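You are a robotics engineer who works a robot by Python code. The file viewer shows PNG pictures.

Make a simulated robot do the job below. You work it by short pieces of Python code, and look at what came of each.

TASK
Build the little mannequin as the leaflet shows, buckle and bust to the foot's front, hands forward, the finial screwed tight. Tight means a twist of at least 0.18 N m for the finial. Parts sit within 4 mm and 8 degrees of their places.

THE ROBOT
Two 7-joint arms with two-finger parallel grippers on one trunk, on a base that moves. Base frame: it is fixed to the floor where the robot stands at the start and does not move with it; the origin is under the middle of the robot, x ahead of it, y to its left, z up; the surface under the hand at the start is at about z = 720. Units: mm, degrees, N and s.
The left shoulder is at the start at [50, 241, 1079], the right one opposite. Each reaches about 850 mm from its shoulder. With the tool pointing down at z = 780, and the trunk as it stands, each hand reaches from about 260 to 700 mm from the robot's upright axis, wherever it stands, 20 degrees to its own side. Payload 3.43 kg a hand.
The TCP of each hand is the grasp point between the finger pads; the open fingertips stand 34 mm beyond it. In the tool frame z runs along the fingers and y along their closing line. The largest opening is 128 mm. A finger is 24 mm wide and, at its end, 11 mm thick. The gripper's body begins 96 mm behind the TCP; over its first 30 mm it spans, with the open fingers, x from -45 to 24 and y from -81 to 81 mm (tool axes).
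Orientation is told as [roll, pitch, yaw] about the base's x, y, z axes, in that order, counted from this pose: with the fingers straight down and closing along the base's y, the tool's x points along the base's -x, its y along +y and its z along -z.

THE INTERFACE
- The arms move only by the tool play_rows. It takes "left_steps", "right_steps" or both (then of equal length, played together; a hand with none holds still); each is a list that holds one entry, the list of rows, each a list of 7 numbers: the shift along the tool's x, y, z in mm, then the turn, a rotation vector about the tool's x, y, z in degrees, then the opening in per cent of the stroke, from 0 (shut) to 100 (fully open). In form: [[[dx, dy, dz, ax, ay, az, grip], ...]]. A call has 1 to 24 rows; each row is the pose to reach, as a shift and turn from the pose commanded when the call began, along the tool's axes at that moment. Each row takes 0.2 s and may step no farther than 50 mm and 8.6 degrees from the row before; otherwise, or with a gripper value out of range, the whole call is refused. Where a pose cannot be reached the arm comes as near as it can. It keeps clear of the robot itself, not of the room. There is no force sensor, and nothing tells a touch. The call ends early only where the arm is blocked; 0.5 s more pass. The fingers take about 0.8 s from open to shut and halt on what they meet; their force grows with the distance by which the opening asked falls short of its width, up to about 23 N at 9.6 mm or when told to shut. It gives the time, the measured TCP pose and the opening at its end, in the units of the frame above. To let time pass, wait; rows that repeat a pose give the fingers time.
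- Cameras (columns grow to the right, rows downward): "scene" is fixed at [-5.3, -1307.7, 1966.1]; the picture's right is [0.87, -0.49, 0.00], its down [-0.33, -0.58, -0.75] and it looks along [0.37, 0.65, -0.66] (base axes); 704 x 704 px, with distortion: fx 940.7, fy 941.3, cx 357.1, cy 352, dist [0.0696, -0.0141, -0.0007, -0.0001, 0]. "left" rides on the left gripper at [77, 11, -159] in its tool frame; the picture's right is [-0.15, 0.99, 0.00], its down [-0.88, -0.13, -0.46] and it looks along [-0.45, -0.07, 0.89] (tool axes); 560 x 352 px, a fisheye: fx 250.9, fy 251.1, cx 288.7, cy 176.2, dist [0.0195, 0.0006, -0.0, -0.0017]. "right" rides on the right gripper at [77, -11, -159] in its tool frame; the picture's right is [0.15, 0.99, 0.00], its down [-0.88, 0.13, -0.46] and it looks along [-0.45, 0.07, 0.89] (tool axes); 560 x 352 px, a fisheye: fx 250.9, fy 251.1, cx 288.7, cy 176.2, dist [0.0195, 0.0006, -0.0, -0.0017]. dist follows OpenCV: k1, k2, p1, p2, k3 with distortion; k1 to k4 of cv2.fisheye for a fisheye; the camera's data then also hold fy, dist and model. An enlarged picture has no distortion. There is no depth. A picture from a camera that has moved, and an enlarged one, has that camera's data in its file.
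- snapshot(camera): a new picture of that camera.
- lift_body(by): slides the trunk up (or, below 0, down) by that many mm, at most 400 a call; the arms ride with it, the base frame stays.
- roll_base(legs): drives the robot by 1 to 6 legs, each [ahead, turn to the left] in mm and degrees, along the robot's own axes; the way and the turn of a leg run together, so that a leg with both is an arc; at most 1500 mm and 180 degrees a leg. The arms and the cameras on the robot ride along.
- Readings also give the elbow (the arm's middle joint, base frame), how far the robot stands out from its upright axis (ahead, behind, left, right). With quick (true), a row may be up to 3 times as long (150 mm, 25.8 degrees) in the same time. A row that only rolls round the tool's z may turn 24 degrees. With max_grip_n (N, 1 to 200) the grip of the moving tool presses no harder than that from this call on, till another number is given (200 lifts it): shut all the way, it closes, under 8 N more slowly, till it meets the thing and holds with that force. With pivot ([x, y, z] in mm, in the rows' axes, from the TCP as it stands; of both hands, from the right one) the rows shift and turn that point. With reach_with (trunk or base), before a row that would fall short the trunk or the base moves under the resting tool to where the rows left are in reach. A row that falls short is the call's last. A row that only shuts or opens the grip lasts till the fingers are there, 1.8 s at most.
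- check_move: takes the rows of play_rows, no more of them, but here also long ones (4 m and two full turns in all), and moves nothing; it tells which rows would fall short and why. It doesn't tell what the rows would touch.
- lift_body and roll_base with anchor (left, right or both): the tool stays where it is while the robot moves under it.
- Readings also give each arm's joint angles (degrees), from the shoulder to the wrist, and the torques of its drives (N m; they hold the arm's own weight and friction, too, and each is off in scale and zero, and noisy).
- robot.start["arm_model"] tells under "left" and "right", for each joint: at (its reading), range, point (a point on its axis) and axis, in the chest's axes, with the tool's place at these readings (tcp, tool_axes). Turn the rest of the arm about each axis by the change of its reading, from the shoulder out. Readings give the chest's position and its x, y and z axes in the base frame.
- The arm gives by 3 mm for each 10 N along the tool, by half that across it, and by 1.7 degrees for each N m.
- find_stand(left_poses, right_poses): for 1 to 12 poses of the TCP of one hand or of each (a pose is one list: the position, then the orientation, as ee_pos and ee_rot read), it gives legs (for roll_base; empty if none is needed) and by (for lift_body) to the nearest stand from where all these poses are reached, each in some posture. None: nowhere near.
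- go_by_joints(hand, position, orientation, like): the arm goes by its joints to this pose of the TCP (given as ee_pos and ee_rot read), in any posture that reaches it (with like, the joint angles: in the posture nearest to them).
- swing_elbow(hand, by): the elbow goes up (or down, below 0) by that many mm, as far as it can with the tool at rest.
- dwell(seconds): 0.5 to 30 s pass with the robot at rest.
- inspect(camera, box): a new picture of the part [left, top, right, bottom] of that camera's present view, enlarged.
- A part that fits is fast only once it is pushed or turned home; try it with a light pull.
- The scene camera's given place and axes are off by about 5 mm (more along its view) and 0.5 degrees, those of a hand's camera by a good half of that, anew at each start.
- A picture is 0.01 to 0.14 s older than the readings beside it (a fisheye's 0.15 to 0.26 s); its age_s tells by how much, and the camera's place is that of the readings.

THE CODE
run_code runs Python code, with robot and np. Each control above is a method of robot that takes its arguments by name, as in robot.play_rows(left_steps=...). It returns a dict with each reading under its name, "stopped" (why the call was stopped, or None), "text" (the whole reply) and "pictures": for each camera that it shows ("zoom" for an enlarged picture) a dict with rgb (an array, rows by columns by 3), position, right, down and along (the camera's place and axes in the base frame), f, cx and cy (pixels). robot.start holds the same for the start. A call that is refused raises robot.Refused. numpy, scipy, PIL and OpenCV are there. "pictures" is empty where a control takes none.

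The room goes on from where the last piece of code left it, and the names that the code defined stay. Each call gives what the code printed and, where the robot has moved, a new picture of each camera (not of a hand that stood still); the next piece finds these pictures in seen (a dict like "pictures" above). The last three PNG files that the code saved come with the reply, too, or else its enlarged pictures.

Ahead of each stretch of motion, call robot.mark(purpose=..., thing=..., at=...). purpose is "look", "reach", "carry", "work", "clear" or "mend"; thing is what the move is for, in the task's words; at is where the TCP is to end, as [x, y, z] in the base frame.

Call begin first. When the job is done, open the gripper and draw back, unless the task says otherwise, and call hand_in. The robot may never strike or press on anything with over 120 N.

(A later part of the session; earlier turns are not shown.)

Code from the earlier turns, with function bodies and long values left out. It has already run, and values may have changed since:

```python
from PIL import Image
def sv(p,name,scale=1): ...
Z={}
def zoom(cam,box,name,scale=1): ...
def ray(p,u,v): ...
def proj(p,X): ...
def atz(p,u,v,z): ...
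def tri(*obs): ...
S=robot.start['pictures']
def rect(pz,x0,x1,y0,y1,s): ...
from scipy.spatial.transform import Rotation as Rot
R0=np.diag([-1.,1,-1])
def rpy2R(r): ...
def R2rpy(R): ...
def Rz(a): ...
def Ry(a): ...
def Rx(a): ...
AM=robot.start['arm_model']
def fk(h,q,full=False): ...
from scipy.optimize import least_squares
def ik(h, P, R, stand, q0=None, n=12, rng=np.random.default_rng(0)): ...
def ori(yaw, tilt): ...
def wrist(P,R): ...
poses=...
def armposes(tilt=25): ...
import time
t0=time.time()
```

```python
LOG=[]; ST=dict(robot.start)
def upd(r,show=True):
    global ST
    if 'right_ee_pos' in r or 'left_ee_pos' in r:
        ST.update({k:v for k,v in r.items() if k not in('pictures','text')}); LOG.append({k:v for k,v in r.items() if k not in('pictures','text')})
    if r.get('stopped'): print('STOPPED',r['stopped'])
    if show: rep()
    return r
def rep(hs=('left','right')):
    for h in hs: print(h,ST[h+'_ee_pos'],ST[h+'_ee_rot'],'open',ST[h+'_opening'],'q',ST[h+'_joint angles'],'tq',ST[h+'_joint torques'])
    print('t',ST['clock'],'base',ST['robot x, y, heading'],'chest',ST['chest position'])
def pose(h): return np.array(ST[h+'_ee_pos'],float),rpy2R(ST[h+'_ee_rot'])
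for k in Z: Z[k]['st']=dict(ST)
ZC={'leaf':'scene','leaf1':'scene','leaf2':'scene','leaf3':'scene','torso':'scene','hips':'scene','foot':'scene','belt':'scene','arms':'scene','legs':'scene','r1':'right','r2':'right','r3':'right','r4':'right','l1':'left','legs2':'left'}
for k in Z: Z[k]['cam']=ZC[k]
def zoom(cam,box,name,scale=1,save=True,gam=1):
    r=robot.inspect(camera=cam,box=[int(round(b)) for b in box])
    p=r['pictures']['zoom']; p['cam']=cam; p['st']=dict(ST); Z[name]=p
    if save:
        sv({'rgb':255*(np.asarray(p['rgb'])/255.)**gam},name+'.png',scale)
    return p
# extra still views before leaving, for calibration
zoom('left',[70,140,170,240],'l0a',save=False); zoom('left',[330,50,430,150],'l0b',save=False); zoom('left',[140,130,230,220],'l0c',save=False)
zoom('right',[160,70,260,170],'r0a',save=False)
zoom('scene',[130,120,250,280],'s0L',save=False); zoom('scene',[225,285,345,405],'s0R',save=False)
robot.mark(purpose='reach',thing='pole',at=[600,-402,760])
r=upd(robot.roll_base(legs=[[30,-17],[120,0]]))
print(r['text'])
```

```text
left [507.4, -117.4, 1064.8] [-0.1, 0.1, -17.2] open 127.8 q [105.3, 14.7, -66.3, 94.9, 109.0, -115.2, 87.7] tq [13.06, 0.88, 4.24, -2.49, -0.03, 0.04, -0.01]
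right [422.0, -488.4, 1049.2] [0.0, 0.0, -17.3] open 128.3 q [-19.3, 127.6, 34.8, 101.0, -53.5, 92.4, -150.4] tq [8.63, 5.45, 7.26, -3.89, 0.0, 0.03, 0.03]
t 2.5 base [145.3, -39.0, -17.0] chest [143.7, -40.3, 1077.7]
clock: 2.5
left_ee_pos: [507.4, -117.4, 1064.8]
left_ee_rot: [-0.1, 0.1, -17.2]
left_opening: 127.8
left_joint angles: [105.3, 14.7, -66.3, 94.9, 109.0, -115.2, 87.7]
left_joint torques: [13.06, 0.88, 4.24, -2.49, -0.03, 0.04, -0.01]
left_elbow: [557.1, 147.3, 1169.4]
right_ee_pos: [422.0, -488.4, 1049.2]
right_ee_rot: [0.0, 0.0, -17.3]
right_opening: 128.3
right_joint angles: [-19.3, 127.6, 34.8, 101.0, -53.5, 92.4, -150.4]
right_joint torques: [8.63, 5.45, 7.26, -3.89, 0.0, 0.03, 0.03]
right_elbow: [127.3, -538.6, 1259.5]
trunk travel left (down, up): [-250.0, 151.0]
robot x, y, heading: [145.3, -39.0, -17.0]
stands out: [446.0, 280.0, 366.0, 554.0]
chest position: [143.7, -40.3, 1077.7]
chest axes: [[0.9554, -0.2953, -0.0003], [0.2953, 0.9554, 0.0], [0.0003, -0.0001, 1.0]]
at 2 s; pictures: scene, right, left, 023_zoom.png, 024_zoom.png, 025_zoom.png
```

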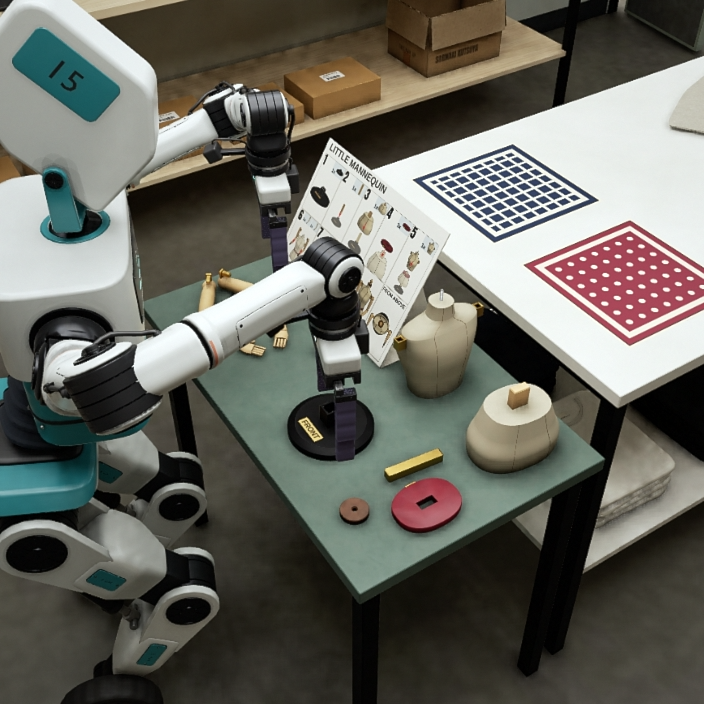

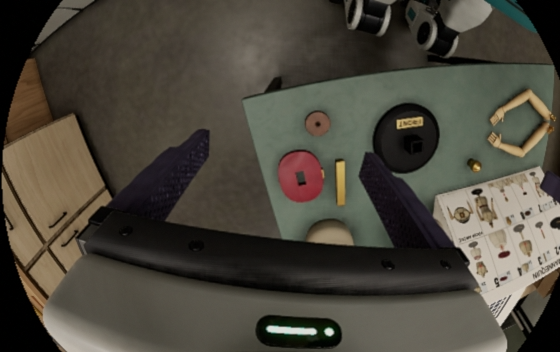

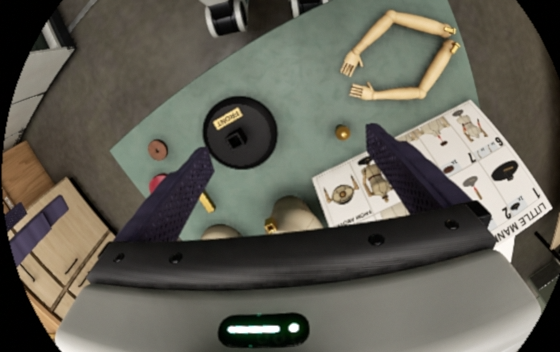

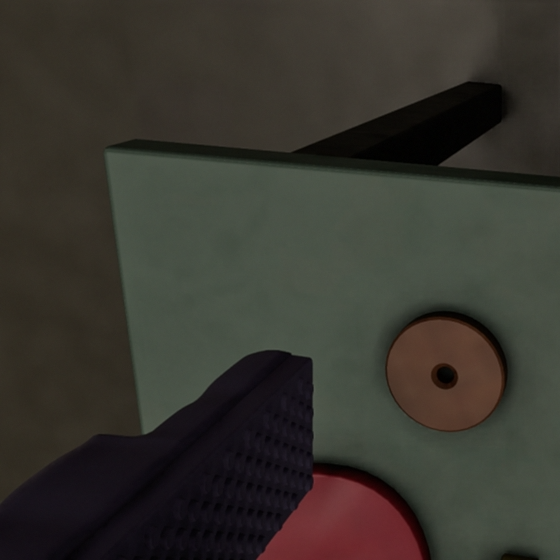

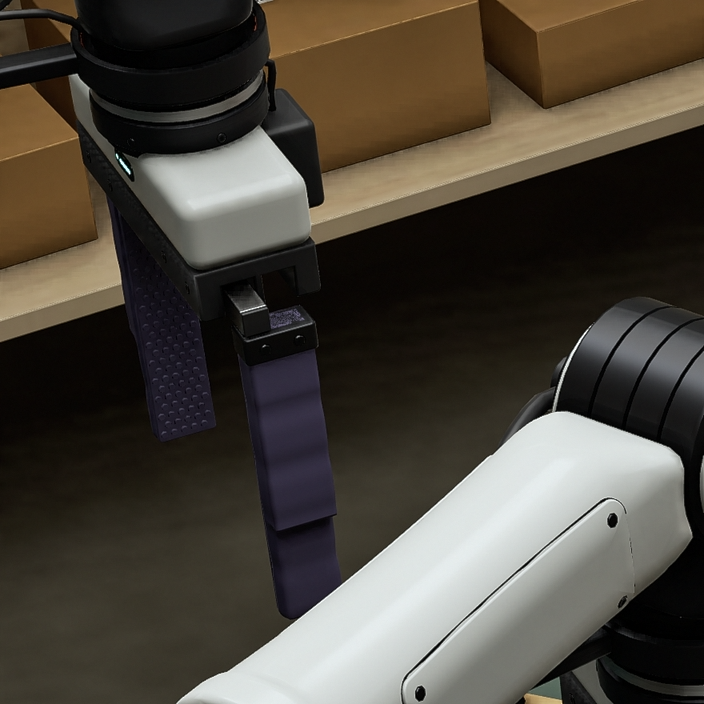

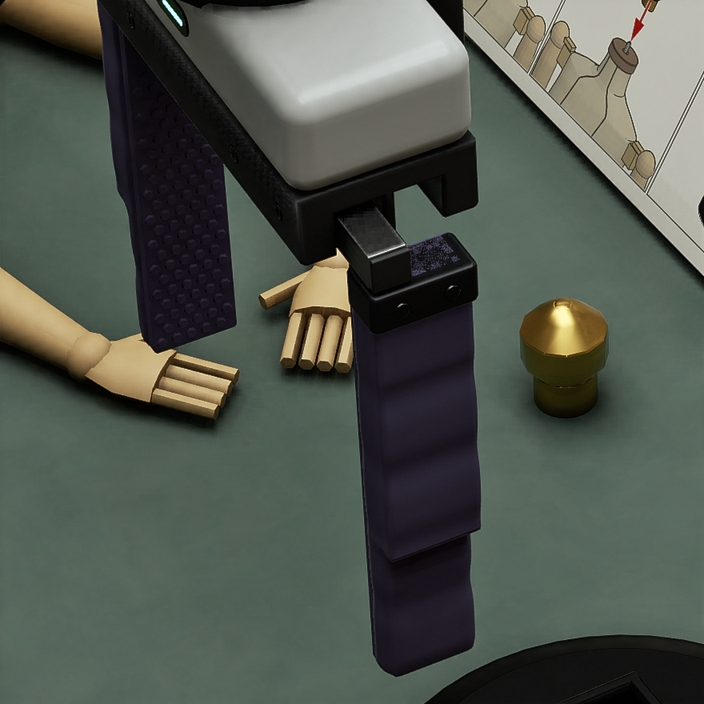

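```python
zoom('right',[270,100,380,210],'r1a'); zoom('right',[365,90,455,180],'r1b'); zoom('left',[195,85,285,175],'l1a')
```

```text
at 2 s; pictures: r1a.png, r1b.png, l1a.png
```

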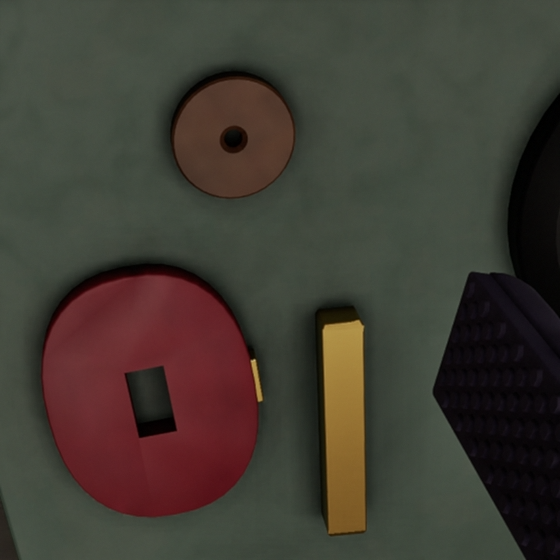

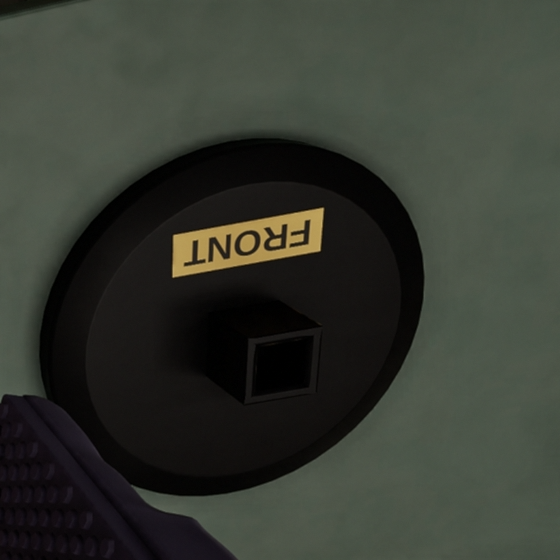

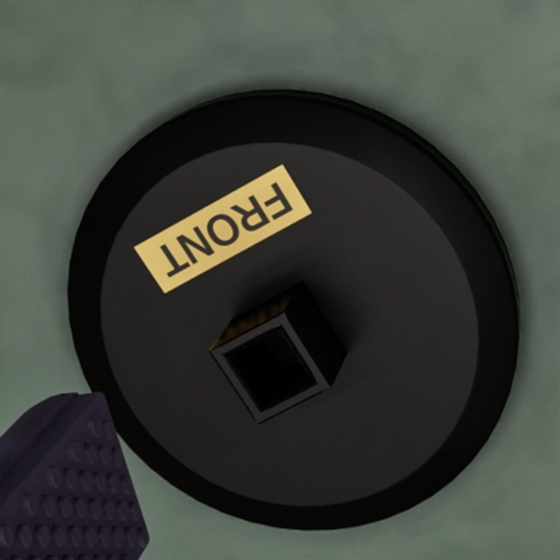

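```python
zoom('left',[335,0,470,110],'l1b'); zoom('left',[410,5,470,65],'l1c'); zoom('scene',[140,245,260,365],'s1a')
```

```text
at 2 s; pictures: l1b.png, l1c.png, s1a.png
```

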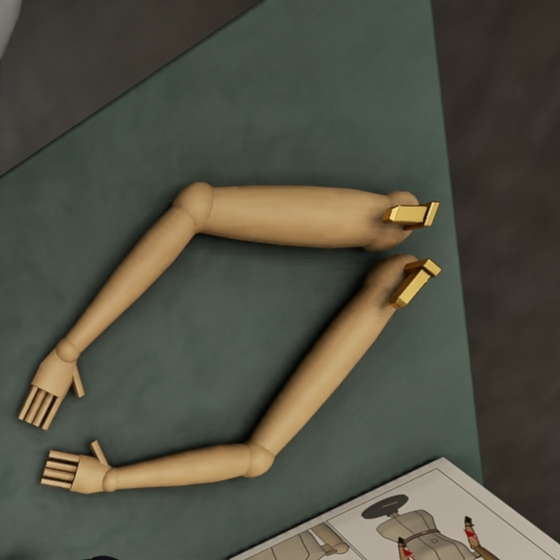

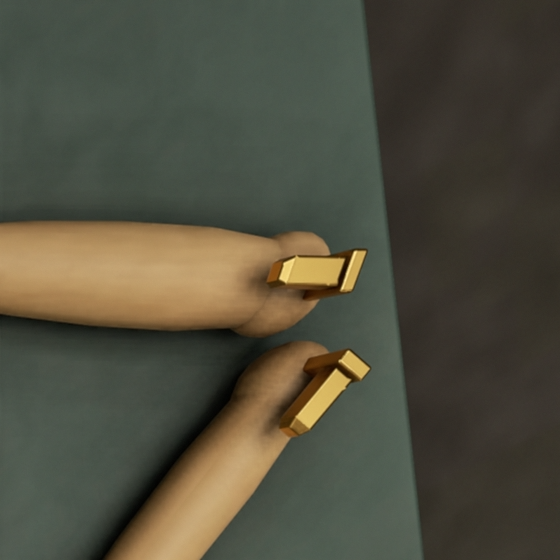

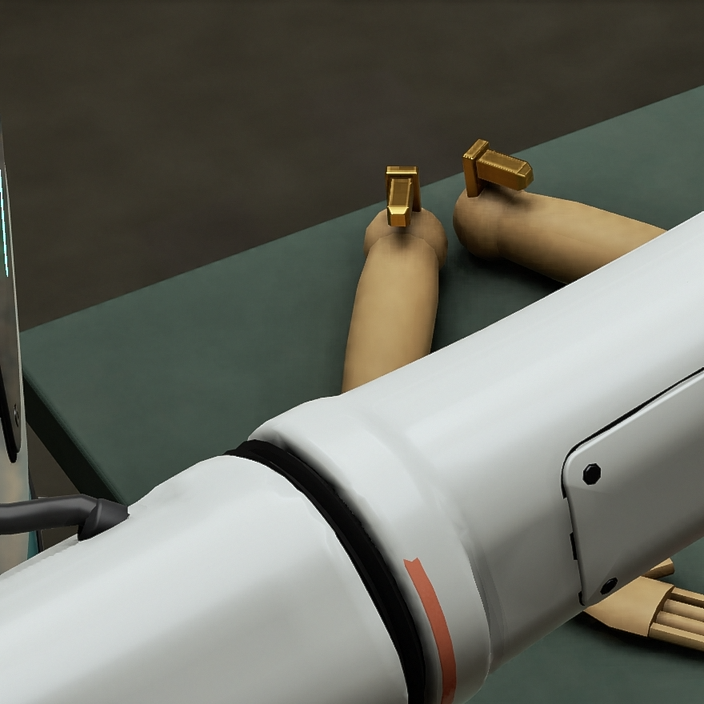

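```python
zoom('left',[250,150,370,250],'l1d'); zoom('right',[425,150,545,270],'r1c'); zoom('left',[100,125,220,225],'l1e')
```

```text
at 2 s; pictures: l1d.png, r1c.png, l1e.png
```

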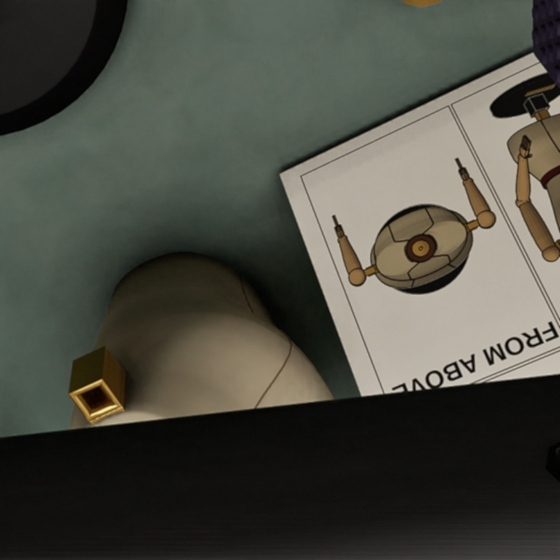

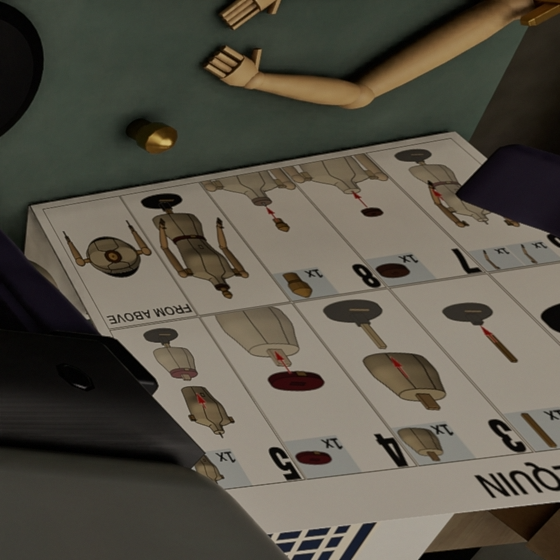

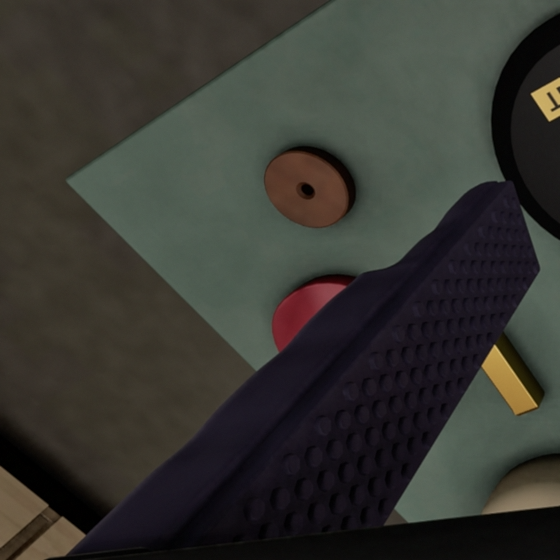

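```python
zoom('right',[165,110,235,180],'rfa',gam=.5); zoom('right',[345,135,415,205],'rfb',gam=.5); zoom('scene',[285,350,405,470],'s1R',gam=.5)
```

```text
at 2 s; pictures: rfa.png, rfb.png, s1R.png
```

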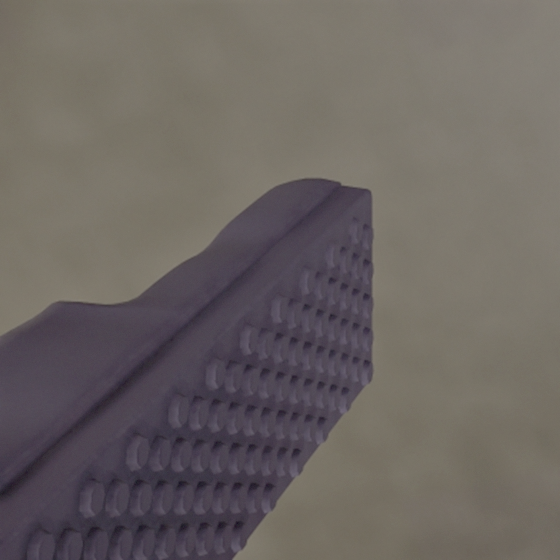

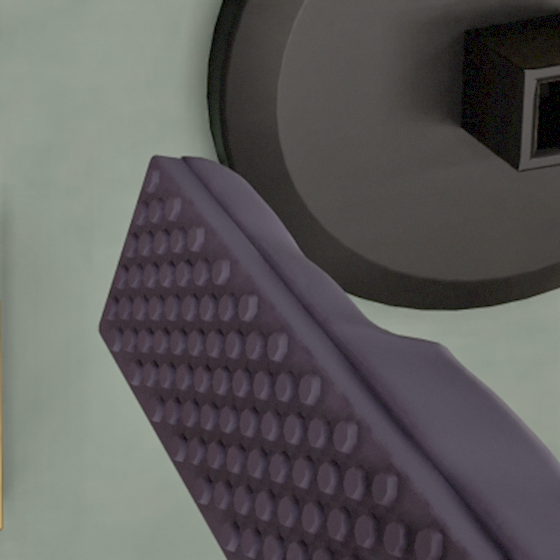

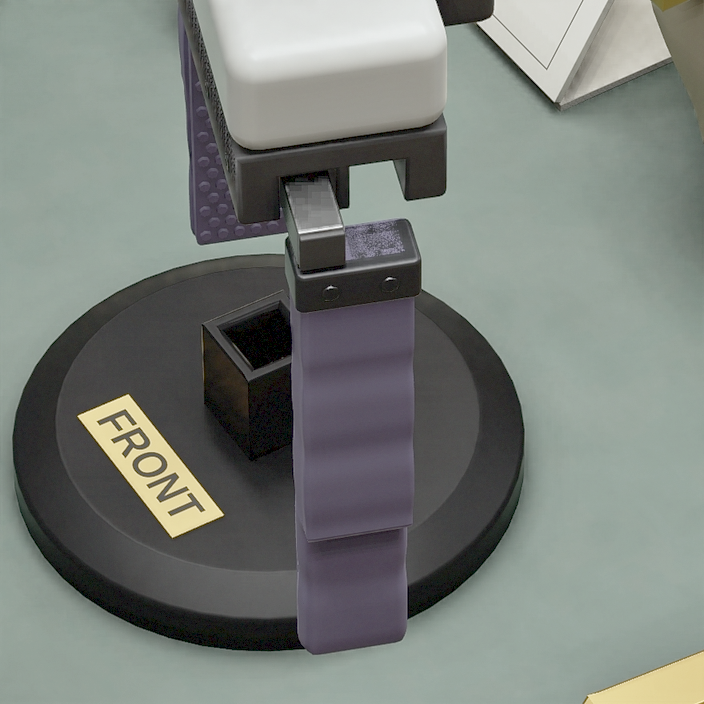

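```python
zoom('left',[165,135,235,205],'lfa',gam=.5); zoom('left',[345,110,415,180],'lfb',gam=.5); zoom('scene',[215,170,335,290],'s1L',gam=.5)
```

```text
at 2 s; pictures: lfa.png, lfb.png, s1L.png
```

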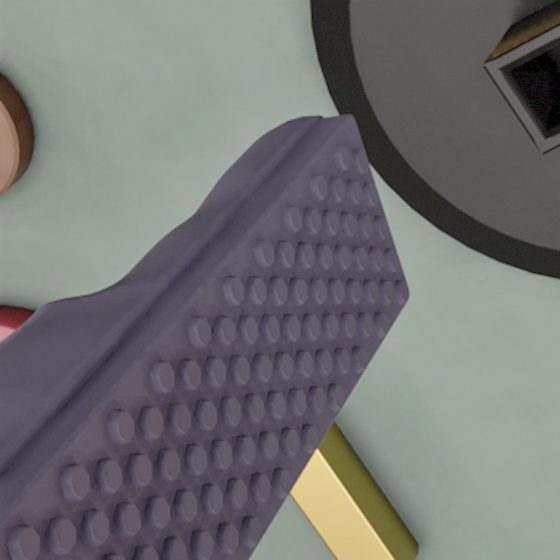

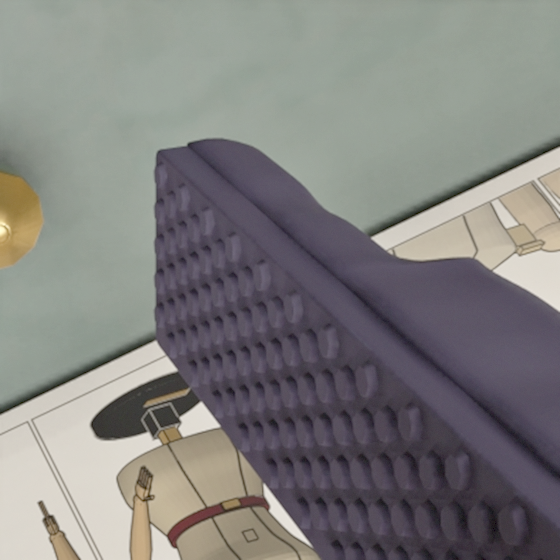

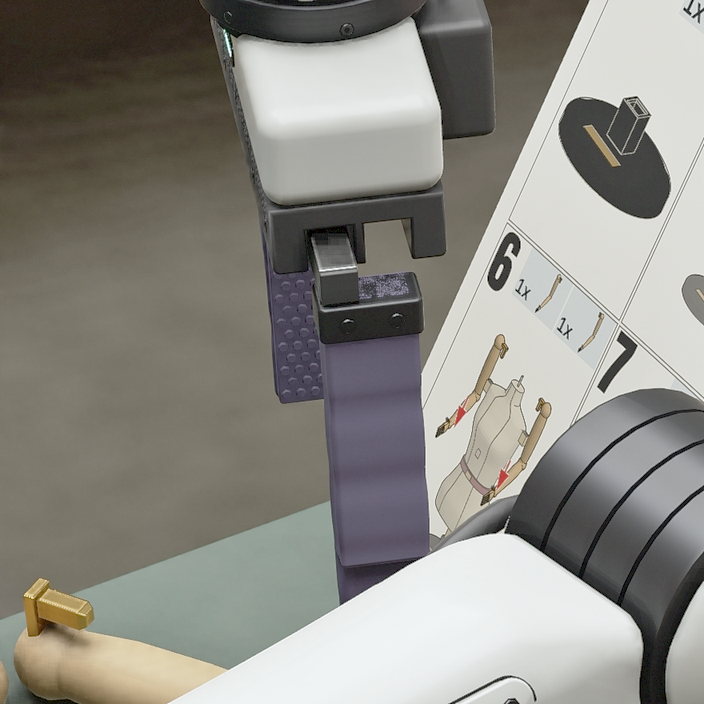

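```python
OBS={}
def ob(name,**kw): OBS.setdefault(name,{}).update(kw)
ob('collar',belt=(97,422),r1=(325,157),r0a=(445,376),r1a=(233,139),l1e=(306,190))
ob('b1',belt=(406,393),r1=(240,318),r1a=(163,366)); ob('b2',belt=(487,351),r1=(242,372),r1a=(176,431))
ob('b3',belt=(517,384),r1=(210,370),r1a=(139,437)); ob('b4',belt=(437,427),r1=(207,316),r1a=(125,373))
ob('f1',foot=(136,328),r2=(331,205),r1b=(324,208),l1a=(283,165),s1R=(78,417)); ob('f2',foot=(187,306),r2=(325,241),r1b=(321,251),l1a=(312,212),s1R=(129,395))
ob('f3',foot=(283,427),r2=(195,228),r1b=(172,278),l1a=(165,293),s1R=(224,516)); ob('f4',foot=(231,449),r2=(201,192),r1b=(174,235),l1a=(134,247),s1R=(172,538))
ob('s1',foot=(261,236),r2=(294,307),r1b=(322,327),l1a=(284,312)); ob('s2',foot=(343,202),r2=(283,362),r1b=(317,391),l1a=(331,386))
ob('s3',foot=(390,259),r2=(221,356),r1b=(245,404),l1a=(259,423)); ob('s4',foot=(307,293),r2=(231,301),r1b=(248,338),l1a=(210,350))
ob('lf1',s1R=(546,68),l1d=(300,176),r1c=(44,209)); ob('lf2',leaf3=(420,581),l1d=(451,104),r1c=(122,196),lfb=(31,421))
ob('fin',leaf3=(211,567),s0R=(563,303),r1c=(161,141))
ob('hA1',s1a=(387,167),l1c=(367,249),r4=(374,313)); ob('hA2',s1a=(417,167),l1c=(352,292),r4=(345,331))
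ob('tsock',torso=(87,345),l1d=(96,401))
ob('tcorner',r0a=(105,151),l1e=(67,181))
ob('tcorner2',r3=(519,91),legs2=(495,305),s1a=(20,333))
# finger corners: (hand, sx, sy): {pic:(u,v)}
FO=[('right',1,-1,'rfa',372,191),('right',-1,-1,'rfa',373,379),('right',1,1,'rfb',153,156),('right',-1,1,'rfb',99,329),
('left',1,-1,'lfa',352,115),('left',-1,-1,'lfa',409,296),('left',1,1,'lfb',158,151),('left',-1,1,'lfb',155,337),
('right',1,1,'s0R',160,352),('right',-1,1,'s0R',237,326),('right',1,1,'s1R',197,245),('left',1,1,'s0L',163,441),('left',-1,1,'s0L',215,424),('left',1,1,'s1L',280,404)]
CAL={c:np.zeros(6) for c in('scene','left','right')}; PN={}
def pkey(st,h): return (h,)+tuple(st[h+'_ee_pos'])+tuple(st[h+'_ee_rot'])
def rv(v): return Rot.from_rotvec(np.radians(v)).as_matrix()
def hpose(st,h,pn=None):
    pn=PN if pn is None else pn
    n=pn.get(pkey(st,h),np.zeros(6))
    return np.array(st[h+'_ee_pos'])+n[:3], rv(n[3:])@rpy2R(st[h+'_ee_rot'])
def cam(p,cal=None,pn=None):
    cal=CAL if cal is None else cal
    if isinstance(p,str): p=Z[p]
    c=p['cam']; M=np.stack([p['right'],p['down'],p['along']],1); o=np.array(p['position'],float); k=cal[c]
    if c=='scene': o=o+k[:3]; M=rv(k[3:])@M
    else:
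        P0=np.array(p['st'][c+'_ee_pos']);R_=rpy2R(p['st'][c+'_ee_rot']); P1,R1=hpose(p['st'],c,pn)
        o=P1+R1@(R_.T@(o-P0)+k[:3]); M=R1@rv(k[3:])@R_.T@M
    q=dict(p); q.update(position=o,right=M[:,0],down=M[:,1],along=M[:,2]); return q
PTS={}; FG=np.array([11.5,0.5,33.5]); EXTRA=[]
def BA(verbose=True):
    global FG
    names=[n for n in OBS if len(OBS[n])>1]
    pics=sorted({k for n in names for k in OBS[n]}|{f[3] for f in FO})
    keys=sorted({pkey(Z[k]['st'],Z[k]['cam']) for k in pics if Z[k]['cam']!='scene'}|{pkey(Z[f[3]]['st'],f[0]) for f in FO})
    x0=np.r_[np.concatenate([CAL[c] for c in('scene','left','right')]),FG,np.concatenate([PN.get(k,np.zeros(6)) for k in keys]),
       np.concatenate([tri(*[(cam(k),*uv) for k,uv in OBS[n].items()])[0] for n in names])]
    def un(x):
        cal={c:x[6*i:6*i+6] for i,c in enumerate(('scene','left','right'))}; fg=x[18:21]
        pn={k:x[21+6*i:27+6*i] for i,k in enumerate(keys)}; o=21+6*len(keys)
        return cal,fg,pn,{n:x[o+3*i:o+3*i+3] for i,n in enumerate(names)}
    def f(x,lab=None):
        cal,fg,pn,pts=un(x); C={k:cam(k,cal,pn) for k in pics}; res=[]
        for n in names:
            for k,uv in OBS[n].items():
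                e=(proj(C[k],pts[n])[0]-uv)/1.3; res.append(e)
                if lab is not None: lab.append((n,k,(e*1.3).round(1)))
        for h,sx,sy,k,u,v in FO:
            P,R=hpose(Z[k]['st'],h,pn); X=P+R@np.array([sx*fg[0],sy*(Z[k]['st'][h+'_opening']/2+fg[1]),fg[2]])
            e=(proj(C[k],X)[0]-(u,v))/2; res.append(e)
            if lab is not None: lab.append((h,sx,sy,k,(e*2).round(1)))
        res+= [cal['scene']/[5,5,5,.4,.4,.4],cal['left']/[2.5,2.5,2.5,.25,.25,.25],cal['right']/[2.5,2.5,2.5,.25,.25,.25],(fg-[11.5,.5,33.5])/[1,1,.7]]
        res+=[pn[k]/[.4,.4,.4,.07,.07,.07] for k in keys]
        res+=[np.atleast_1d(g(pts)) for g in EXTRA]
        return np.concatenate(res)
    s=least_squares(f,x0,loss='soft_l1',f_scale=2.5,max_nfev=15)
    cal,FG,pn,pts=un(s.x); CAL.update(cal); PN.update(pn); PTS.update(pts)
    lab=[]; f(s.x,lab); sd=np.sqrt(np.diag(np.linalg.inv(s.jac.T@s.jac))); sdc,_,_,sdp=un(sd)
    if verbose:
        print('cost',s.cost,len(s.fun)); 
        for c in CAL: print(c,CAL[c],'+-',sdc[c])
        print('fg',FG); print([ (k[0],pn[k].round(2).tolist()) for k in keys])
        for n in names: print(n,pts[n].round(1),sdp[n].round(1))
        print('big',[l for l in lab if np.abs(l[-1]).max()>2.5])
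t0=time.time();BA();print(time.time()-t0)
```

```text
cost 258.15397576836654 225
scene [-0.02 -0.47  0.46 -0.1  -0.09  0.26] +- [3.14 2.28 3.69 0.11 0.15 0.08]
left [-1.93  0.31  1.43  0.03 -0.95  0.01] +- [1.02 0.77 1.32 0.15 0.24 0.09]
right [ 0.91  0.25 -0.53 -0.16  0.11  0.01] +- [0.78 0.5  1.32 0.12 0.16 0.08]
fg [11.81  1.67 34.33]
[('left', [0.09, -0.22, -0.24, -0.06, -0.0, -0.01]), ('left', [-0.06, 0.36, -0.97, -0.02, 0.46, -0.02]), ('right', [0.18, -0.81, -0.15, -0.09, -0.11, -0.03]), ('right', [-0.02, -0.2, 0.01, -0.06, -0.0, 0.02])]
collar [ 480.7 -438.9  734.6] [1.  0.7 1.8]
b1 [ 576.5 -479.9  736.4] [1.3 0.8 2. ]
b2 [ 609.5 -478.3  736.8] [1.3 0.8 2. ]
b3 [ 610.1 -495.3  737.4] [1.3 0.9 2. ]
b4 [ 577.5 -497.1  736.7] [1.2 0.8 2. ]
f1 [ 488.  -218.2  741.2] [0.9 0.7 1.6]
f2 [ 506.1 -217.2  740.9] [0.9 0.7 1.6]
f3 [ 507.9 -277.8  741.6] [1.  0.7 1.6]
f4 [ 489.7 -278.4  742.1] [0.9 0.7 1.6]
s1 [ 525.1 -232.5  775.4] [0.9 0.7 1.5]
s2 [ 553.7 -231.3  775. ] [0.9 0.7 1.6]
s3 [ 554.7 -260.   775.1] [0.9 0.7 1.6]
s4 [ 525.6 -261.1  775.8] [0.9 0.6 1.5]
lf1 [ 702.3 -140.6  729.3] [1.5 1.2 2.2]
lf2 [699.  -59.1 726.6] [1.4 1.1 2.2]
fin [614.7 -70.8 776.9] [10.7 20.9 20.4]
hA1 [502.8 246.  767.6] [1.3 3.3 3.3]
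hA2 [513.1 243.  765.3] [1.3 3.2 3.3]
tsock [ 687.  -238.8  868.2] [1.1 0.8 1.6]
tcorner [ 410.1 -575.2  725.1] [1.4 2.3 4. ]
tcorner2 [362.7 277.3 720.3] [1.5 3.4 3.2]
big [('b1', 'belt', array([ 2.8, -0.1])), ('b2', 'belt', array([ 3.1, -0. ])), ('lf1', 's1R', array([2.9, 2.1])), ('lf1', 'l1d', array([ 2.5, -4.3])), ('lf2', 'leaf3', array([0.7, 2.9])), ('lf2', 'l1d', array([ 2.4, -3.6])), ('lf2', 'r1c', array([-3. , -1.2])), ('lf2', 'lfb', array([ 4., -8.])), ('fin', 'leaf3', array([4.9, 3.4])), ('fin', 's0R', array([4.4, 4.1])), ('fin', 'r1c', array([5. , 6.1])), ('hA1', 's1a', array([-4.7, -7.6])), ('hA1', 'l1c', array([-1.1,  3.1])), ('hA2', 's1a', array([-4.3, -6.3])), ('tsock', 'torso', array([3.3, 2.6])), ('tsock', 'l1d', array([ 0.8, -6.1])), ('tcorner', 'r0a', array([ 4. , -3.7])), ('tcorner', 'l1e', array([-3.4, -4. ])), ('tcorner2', 'r3', array([-1.7,  3.8])), ('tcorner2', 's1a', array([-18.9,   0.1])), ('right', -1, -1, 'rfa', array([-1.7, -2.6])), ('right', 1, 1, 'rfb', array([ 4.7, -0.2])), ('right', -1, 1, 'rfb', array([3.7, 1.3])), ('left', 1, -1, 'lfa', array([12.4,  2. ])), ('left', -1, -1, 'lfa', array([12.4, -2.4])), ('left', 1, 1, 'lfb', array([-9.2,  3.5])), ('left', -1, 1, 'lfb', array([-6.6,  3.6])), ('right', 1, 1, 's0R', array([-6.4, -2.5])), ('right', -1, 1, 's0R', array([-1.3, -5.3])), ('left', 1, 1, 's0L', array([-4.3, -3.8])), ('left', -1, 1, 's0L', array([-0.5, -2.8])), ('left', 1, 1, 's1L', array([-3.4, -2.5]))]
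11.631598234176636
at 2 s; pictures: none, as the robot has not moved
```

```python
for k in ['lfa','lfb','l1a','l1d','rfa','rfb','s1a']:
    print(k,{a:b for a,b in Z[k].items() if a not in('rgb','st')})
del OBS['fin']; OBS['tcorner2'].pop('s1a')
import inspect as _i
src_f=None
def GN(f,x,it=6,fs=2.5):
    for i in range(it):
        r=f(x); J=np.stack([(f(x+1e-3*np.eye(len(x))[j])-r)/1e-3 for j in range(len(x))],1)
        for kk in range(8):
            rr=r+(J@dx if kk else 0); w=(1+(rr/fs)**2)**-.25
            dx=-np.linalg.lstsq(J*w[:,None],r*w,rcond=None)[0]
        x=x+dx
        if np.abs(dx).max()<.02: break
    class S_: pass
    s=S_(); s.x=x; s.fun=f(x); s.jac=J*w[:,None]; s.cost=.5*np.sum((s.fun*w)**2); return s
_ls=least_squares
def least_squares(f,x0,loss=None,**kw):
    return GN(f,x0) if loss=='soft_l1' else _ls(f,x0,**kw)
t0=time.time();BA();print(time.time()-t0)
```

```text
lfa {'position': array([ 436.6,  -83.4, 1224.7]), 'right': array([ 0.43,  0.9 , -0.  ]), 'down': array([ 0.8 , -0.38,  0.46]), 'along': array([ 0.41, -0.2 , -0.89]), 'f': 1738.2, 'cx': 937.0, 'cy': 327.3, 'age_s': 0.181, 'cam': 'left'}
lfb {'position': array([ 436.6,  -83.4, 1224.7]), 'right': array([ 0.43,  0.9 , -0.  ]), 'down': array([ 0.8 , -0.38,  0.46]), 'along': array([ 0.41, -0.2 , -0.89]), 'f': 1680.1, 'cx': -383.4, 'cy': 512.7, 'age_s': 0.181, 'cam': 'left'}
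l1a {'position': array([ 436.6,  -83.4, 1224.7]), 'right': array([ 0.43,  0.9 , -0.  ]), 'down': array([ 0.8 , -0.38,  0.46]), 'along': array([ 0.41, -0.2 , -0.89]), 'f': 1421.3, 'cx': 580.7, 'cy': 565.6, 'age_s': 0.181, 'cam': 'left'}
l1d {'position': array([ 436.6,  -83.4, 1224.7]), 'right': array([ 0.43,  0.9 , -0.  ]), 'down': array([ 0.8 , -0.38,  0.46]), 'along': array([ 0.41, -0.2 , -0.89]), 'f': 1109.4, 'cx': 177.1, 'cy': 166.2, 'age_s': 0.181, 'cam': 'left'}
rfa {'position': array([ 346.6, -476. , 1206.5]), 'right': array([ 0.15,  0.99, -0.  ]), 'down': array([ 0.88, -0.14,  0.46]), 'along': array([ 0.45, -0.07, -0.89]), 'f': 1692.9, 'cx': 927.2, 'cy': 514.0, 'age_s': 0.194, 'cam': 'right'}
rfb {'position': array([ 346.6, -476. , 1206.5]), 'right': array([ 0.15,  0.99, -0.  ]), 'down': array([ 0.88, -0.14,  0.46]), 'along': array([ 0.45, -0.07, -0.89]), 'f': 1724.6, 'cx': -393.6, 'cy': 326.9, 'age_s': 0.194, 'cam': 'right'}
s1a {'position': array([   -5.3, -1307.7,  1966.1]), 'right': array([ 0.87, -0.49,  0.  ]), 'down': array([-0.33, -0.58, -0.75]), 'along': array([ 0.37,  0.65, -0.66]), 'f': 5529.2, 'cx': 1272.5, 'cy': 627.3, 'age_s': 0.081, 'cam': 'scene'}
cost 23.446254301061636 217
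scene [-1.51 -3.1   4.9  -0.05 -0.01  0.2 ] +- [2.75 2.04 3.43 0.1  0.13 0.07]
left [-6.28  1.19  3.35  0.23 -0.15  0.09] +- [0.67 0.57 1.09 0.13 0.15 0.08]
right [ 1.05  1.06 -1.87 -0.02  0.15  0.1 ] +- [0.67 0.43 1.15 0.1  0.14 0.07]
fg [11.69  1.52 33.5 ]
[('left', [0.03, 0.06, 0.11, 0.0, 0.0, 0.0]), ('left', [-0.11, -0.12, 0.18, -0.04, 0.01, 0.0]), ('right', [0.41, -0.15, -0.37, -0.05, -0.05, -0.0]), ('right', [-0.3, 0.22, 0.03, 0.04, 0.04, 0.02])]
collar [ 480.1 -438.4  735. ] [0.9 0.6 1.6]
b1 [ 575.1 -479.3  737. ] [1.1 0.8 1.8]
b2 [ 608.  -477.7  737.5] [1.1 0.8 1.8]
b3 [ 608.7 -494.8  738. ] [1.1 0.8 1.8]
b4 [ 576.2 -496.5  737.1] [1.1 0.8 1.8]
f1 [ 487.2 -217.7  742.6] [0.8 0.6 1.4]
f2 [ 505.2 -216.9  742.7] [0.8 0.6 1.4]
f3 [ 507.1 -277.2  742.8] [0.8 0.6 1.4]
f4 [ 489.  -277.7  743.1] [0.8 0.6 1.4]
s1 [ 524.4 -232.2  777.2] [0.8 0.6 1.4]
s2 [ 552.8 -231.1  777. ] [0.8 0.6 1.4]
s3 [ 553.9 -259.6  776.8] [0.8 0.6 1.4]
s4 [ 525.  -260.6  777.2] [0.8 0.6 1.4]
lf1 [ 699.3 -142.6  734.7] [1.2 0.9 1.7]
lf2 [695.8 -62.4 733.6] [1.2 0.8 1.7]
hA1 [502.4 243.3 769.3] [1.  2.4 2.6]
hA2 [512.1 238.5 768.7] [1.1 2.4 2.6]
tsock [ 685.6 -238.7  871.6] [0.9 0.6 1.3]
tcorner [ 412.  -579.3  720.4] [1.1 1.6 2.9]
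tcorner2 [360.2 277.5 720. ] [1.2 3.  3.1]
big [('right', -1, -1, 'rfa', array([-0.9, -2.6]))]
3.0224239826202393
at 2 s; pictures: none, as the robot has not moved
```

```python
from PIL import ImageDraw
def T(**kw): return tri(*[(cam(k),*uv) for k,uv in kw.items()])
def A(k,u,v,z): return atz(cam(k),u,v,z)
def overlay(k,polys,name=None,box=None,scale=1,gam=1,col=(0,255,255)):
    p=cam(k); im=Image.fromarray((255*(np.asarray(p['rgb'])/255.)**gam).astype('uint8'))
    x0=y0=0
    if box: im=im.crop(box); x0,y0=box[:2]
    im=im.resize((int(im.width*scale),int(im.height*scale)),Image.LANCZOS); d=ImageDraw.Draw(im)
    for P in polys:
        uv=(proj(p,P)+.5-[x0,y0])*scale-.5
        if len(uv)==1:
            u,v=uv[0]; d.line([u-5,v,u+5,v],fill=col); d.line([u,v-5,u,v+5],fill=col)
        else: d.line([tuple(a) for a in uv],fill=col,width=1)
    if name: im.save(name+'.png')
    return im
def boxl(c,R,s):
    h=np.array(s)/2; V=lambda a,b,e: np.array(c)+R@(h*[a,b,e])
    L=[np.array([V(-1,-1,e),V(1,-1,e),V(1,1,e),V(-1,1,e),V(-1,-1,e)]) for e in(-1,1)]
    return L+[np.array([V(a,b,-1),V(a,b,1)]) for a in(-1,1) for b in(-1,1)]
def hcat(ims,name):
    W_=sum(i.width for i in ims);H_=max(i.height for i in ims); o=Image.new('RGB',(W_,H_)); x=0
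    for i in ims: o.paste(i,(x,0)); x+=i.width
    o.save(name+'.png')
print(T(belt=(257,220),r1a=(363,325),r1=(401,324)),T(belt=(277,254),r1a=(324,325),r1=(371,322)))
print(T(belt=(518,120),r1a=(365,533),r1=(380,488),l1e=(538,405)),T(belt=(540,151),r1a=(328,533),r1=(350,486),l1e=(516,415)))
for z in (720,722): print(A('belt',276,290,z),A('belt',541,184,z))
L=boxl([620,-402.5,730.5],Rz(-2),[110,18,18])
hcat([overlay('belt',L,box=(220,90,570,320),scale=2.5),overlay('r1a',L,box=(280,280,420,560),scale=2.5),overlay('r1',L,box=(320,280,440,510),scale=2.5)],'o')
```

```text
(array([ 567. , -392.8,  740.3]), [1.9, 0.6, 2.4]) (array([ 565.9, -408.9,  740.2]), [1.2, 0.9, 0.4])
(array([ 673.4, -396.6,  739.6]), [0.3, 1.2, 0.3, 1.1]) (array([ 671.9, -413.7,  741.1]), [0.9, 0.8, 1.4, 0.4])
[ 568.05 -407.6   720.  ] [ 674.28 -411.61  720.  ]
[ 567.13 -409.05  722.  ] [ 673.19 -413.05  722.  ]
at 2 s; pictures: o.png
```

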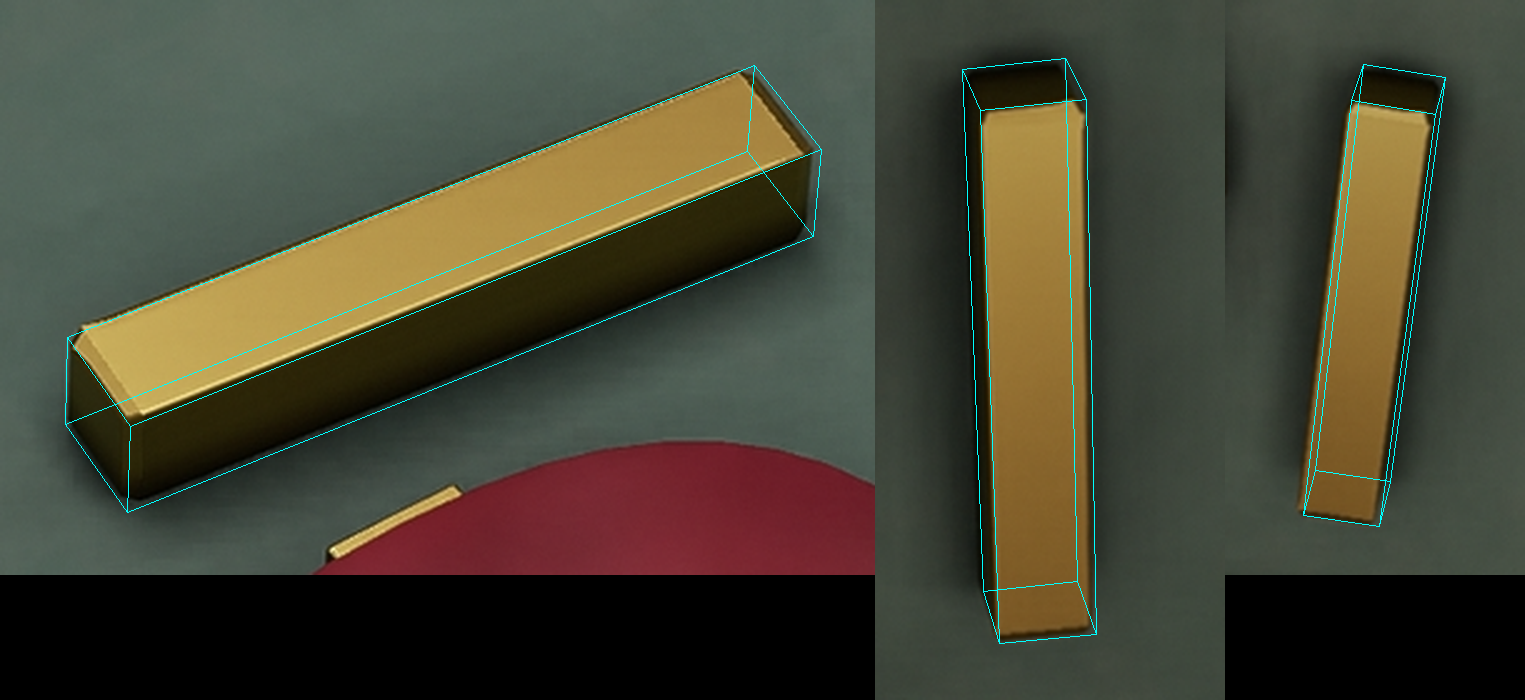

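```python
from scipy.interpolate import CubicSpline, PchipInterpolator
from scipy.spatial.transform import RotationSpline, Slerp
CMD={h:hpose(ST,h) for h in('left','right')}; GR={'left':100.,'right':100.}
def ang(Ra,Rb): return np.degrees(np.linalg.norm(Rot.from_matrix(Ra.T@Rb).as_rotvec()))
def dense(h,wps,start=None):
    P0,R_=start or CMD[h]; Ps=[np.array(P0,float)]+[np.array(w[0],float) for w in wps]; Rs=[R_]+[w[1] for w in wps]
    gs=[GR[h]]
    for w in wps: gs.append(w[2] if len(w)>2 and w[2] is not None else gs[-1])
    t=np.r_[0,np.cumsum([max(np.linalg.norm(Ps[i+1]-Ps[i])/45,ang(Rs[i],Rs[i+1])/8,1e-3) for i in range(len(wps))])]
    tt=np.linspace(0,t[-1],400)
    if len(wps)==1:
        P=Ps[0]+(Ps[1]-Ps[0])*(tt/t[-1])[:,None]; R=Slerp(t,Rot.from_matrix(Rs))(tt)
    else:
        P=PchipInterpolator(t,np.array(Ps))(tt)
        q=Rot.from_matrix(Rs).as_quat()
        for i in range(1,len(q)):
            if q[i]@q[i-1]<0: q[i]=-q[i]
        R=Rot.from_quat(PchipInterpolator(t,q)(tt))
    return P,R,np.interp(tt,t,gs)
def plan(h,wps,n=None,vmax=42,wmax=7.5,start=None):
    P,R,g=dense(h,wps,start)
    ds=np.maximum(np.linalg.norm(np.diff(P,axis=0),axis=1)/vmax,np.degrees((R[:-1].inv()*R[1:]).magnitude())/wmax)+1e-9
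    s=np.r_[0,np.cumsum(ds)]
    def prof(n):
        k=np.arange(n)+.5; v=np.minimum(1,np.minimum(k/1.5,(n-k)/2.5)); return np.cumsum(v)/v.sum(),v.sum()/v.max()
    if n is None:
        n=1
        while prof(n)[1]<s[-1]: n+=1
    u=np.interp(prof(n)[0]*s[-1],s,np.arange(400)); SL=Slerp(np.arange(400),R)
    return [(np.array([np.interp(a,np.arange(400),P[:,j]) for j in range(3)]),SL(min(a,399)).as_matrix(),float(np.interp(a,np.arange(400),g))) for a in u]
def torows(h,seq,start=None):
    P0,R_=start or CMD[h]
    return [[round(float(a),3) for a in np.r_[R_.T@(P-P0),np.degrees(Rot.from_matrix(R_.T@R).as_rotvec()),np.clip(g,0,100)]] for P,R,g in seq]
def plans(n=None,vmax=42,wmax=7.5,**hw):
    if n is None: n=max(len(plan(h,w,None,vmax,wmax)) for h,w in hw.items())
    return {h:plan(h,w,n,vmax,wmax) for h,w in hw.items()}
def check(pl):
    n=len(next(iter(pl.values()))); idx=np.unique(np.linspace(0,n-1,min(n,24)).round().astype(int))
    r=robot.check_move(**{h+'_steps':[torows(h,[s[i] for i in idx])] for h,s in pl.items()}); print(n,'rows:',r['text']); return r
def err(h):
    P,R=pose(h); return (P-CMD[h][0]).round(1),np.degrees(Rot.from_matrix(R@CMD[h][1].T).as_rotvec()).round(2)
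def play(pl,show=True,**kw):
    n=len(next(iter(pl.values()))); m=int(np.ceil(n/24)); cuts=np.linspace(0,n,m+1).round().astype(int)
    for a,b in zip(cuts[:-1],cuts[1:]):
        r=robot.play_rows(**{h+'_steps':[torows(h,s[a:b])] for h,s in pl.items()},**kw); upd(r,False)
        for h,s in pl.items(): CMD[h]=(s[b-1][0],s[b-1][1]); GR[h]=s[b-1][2]
        if r['stopped']: print(r['text']); break
    if show:
        rep(tuple(pl))
        for h in pl: print(h,'meas-cmd',*err(h))
    return r
def pc(mm): return mm/1.28
TZ=722.
Rp=ori(-2.2,-45); tip=np.array([605,-402.1,TZ+11]); Ppole=tip-34*Rp[:,2]
Rl=ori(-84,86); Pl=np.array([490,200,820.])
pl=plans(right=[(Ppole-Rp[:,2]*25+[0,0,35],Rp,pc(42))],left=[([545,60,950],ori(-50,45)),(Pl,Rl)])
check(pl)
```

```text
17 rows: every row is in reach
at 2 s; pictures: scene
```

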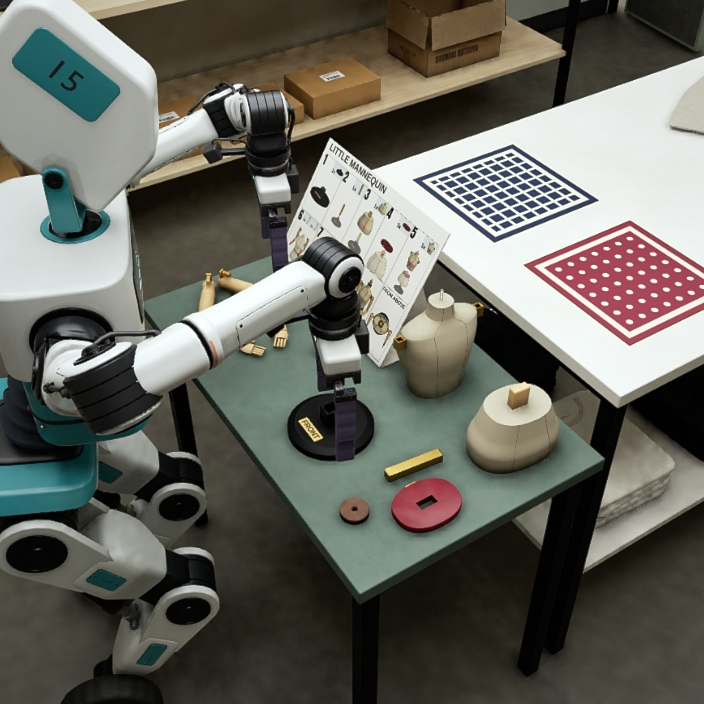

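```python
FC=np.array([539.0,-245.9]); FY=1.9
Ri=ori(-90+FY,45)
seq=[(Ppole+[-18,0,53],Rp,30),(Ppole,Rp,30),(Ppole+[0,0,60],Rp,30),(np.array([550,-330,860.]),Slerp([0,1],Rot.from_matrix([Rp,Ri]))(.5).as_matrix(),30),(np.array([539,-272,890.]),Ri,30),(np.array([539,-272,830.]),Ri,30)]
r=robot.check_move(right_steps=[torows('right',seq)]); print(r['text'])
if 'every row' in r['text']:
    robot.mark(purpose='reach',thing='pole',at=list(Ppole))
    play(pl)
```

```text
right hand would fall short: row 2 (row 2: joint 1, 5 at its end (1 is at the shoulder); short by 20.0 mm and 1.0 degrees; another posture of the arm reaches the last pose; with reach_with the robot looks for a place from which the rows are in reach)
at 2 s; pictures: scene
```

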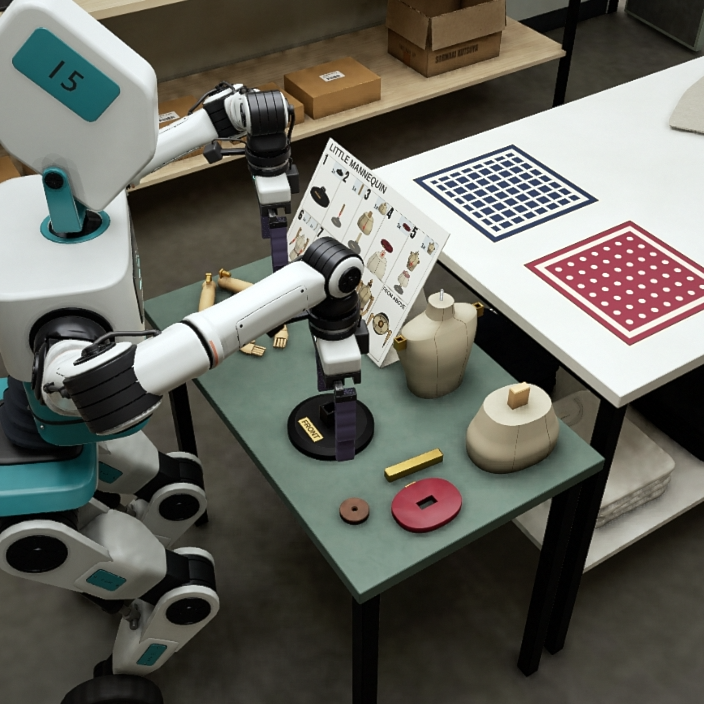

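```python
def chest(st=None):
    st=st or ST; return np.array(st['chest position'],float),np.array(st['chest axes']).T
def fkw(h,q,dz=0,ch=None):
    c,C=ch or chest(); P,R,pts,ax=fk(h,q,True); c=c+[0,0,dz]; return c+C@P,C@R,pts@C.T+c,ax@C.T
def ikw(h,P,R,q0,dz=0,fix=None,w=0.0,ch=None):
    q=np.array(q0,float)
    for it in range(60):
        p,r,pts,ax=fkw(h,q,dz,ch)
        e=np.r_[np.array(P)-p,200*Rot.from_matrix(R@r.T).as_rotvec()]
        J=np.r_[np.cross(ax,p-pts).T,200*ax.T]*np.pi/180
        if fix is not None:
            row=np.zeros(7);row[fix[0]]=3; J=np.r_[J,row[None]]; e=np.r_[e,3*(fix[1]-q[fix[0]])]
        dq=np.linalg.solve(J.T@J+0.01*np.eye(7),J.T@e); m=np.abs(dq).max()
        q+=dq*min(1,10/max(m,1e-9))
        if m<.01: break
    return q,np.linalg.norm(e)
def marg(h,q):
    lim=np.array(AM[h]['range']); return np.minimum(q-lim[:,0],lim[:,1]-q).min()
def family(h,P,R,q0,vals,j=2,dz=0):
    q=np.array(q0,float)
    for v in vals:
        q,e=ikw(h,P,R,q,dz,(j,v)); print(q.round(0),'e',round(e,1),'margin',round(marg(h,q)),'elbow',fkw(h,q,dz)[2][3].round(0))
family('right',Ppole,Rp,[17,46,-31,118,-152,63,-150],[-50,-40,-30,-20,-10,0,10,20,30,40])
print(); family('right',Ppole,Rp,[17,46,-31,118,-152,63,-150],[40,50,60,70,80],j=1)
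```

```text
[  31.   54.  -50.  118. -152.   58. -136.] e 0.0 margin 12 elbow [ 156. -549.  916.]
[  24.   49.  -40.  118. -153.   61. -143.] e 0.0 margin 11 elbow [ 148. -530.  889.]
[  17.   42.  -30.  118. -154.   65. -151.] e 0.0 margin 10 elbow [ 142. -503.  857.]
[  11.   33.  -20.  118. -156.   70. -162.] e 0.0 margin 8 elbow [ 139. -462.  823.]
[   8.   20.  -10.  118. -159.   75. -175.] e 0.0 margin -3 elbow [ 145. -403.  791.]
[   6.    5.   -0.  118. -165.   80. -190.] e 0.0 margin -18 elbow [ 163. -329.  773.]
[   8.  -10.   10.  118. -172.   83. -206.] e 0.0 margin -34 elbow [ 192. -255.  777.]
[  11.  -23.   20.  118. -178.   84. -220.] e 0.0 margin -48 elbow [ 226. -195.  800.]
[  17.  -34.   30.  118. -184.   84. -232.] e 0.0 margin -60 elbow [ 257. -156.  831.]
[  24.  -41.   40.  118. -188.   83. -242.] e 0.0 margin -70 elbow [ 283. -131.  863.]

[  15.   40.  -27.  118. -154.   66. -154.] e 0.0 margin 10 elbow [ 141. -493.  847.]
[  25.   50.  -42.  118. -153.   61. -142.] e 0.0 margin 11 elbow [ 149. -534.  894.]
[  55.   60.  -79.  118. -153.   51. -120.] e 0.0 margin 11 elbow [ 180. -575.  982.]
[  71.   64.  -99.  119. -155.   43. -111.] e 23.5 margin 9 elbow [ 179. -586. 1025.]
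[  71.   68.  -99.  120. -155.   39. -112.] e 47.7 margin 9 elbow [ 159. -590. 1030.]
at 2 s; pictures: none, as the robot has not moved
```

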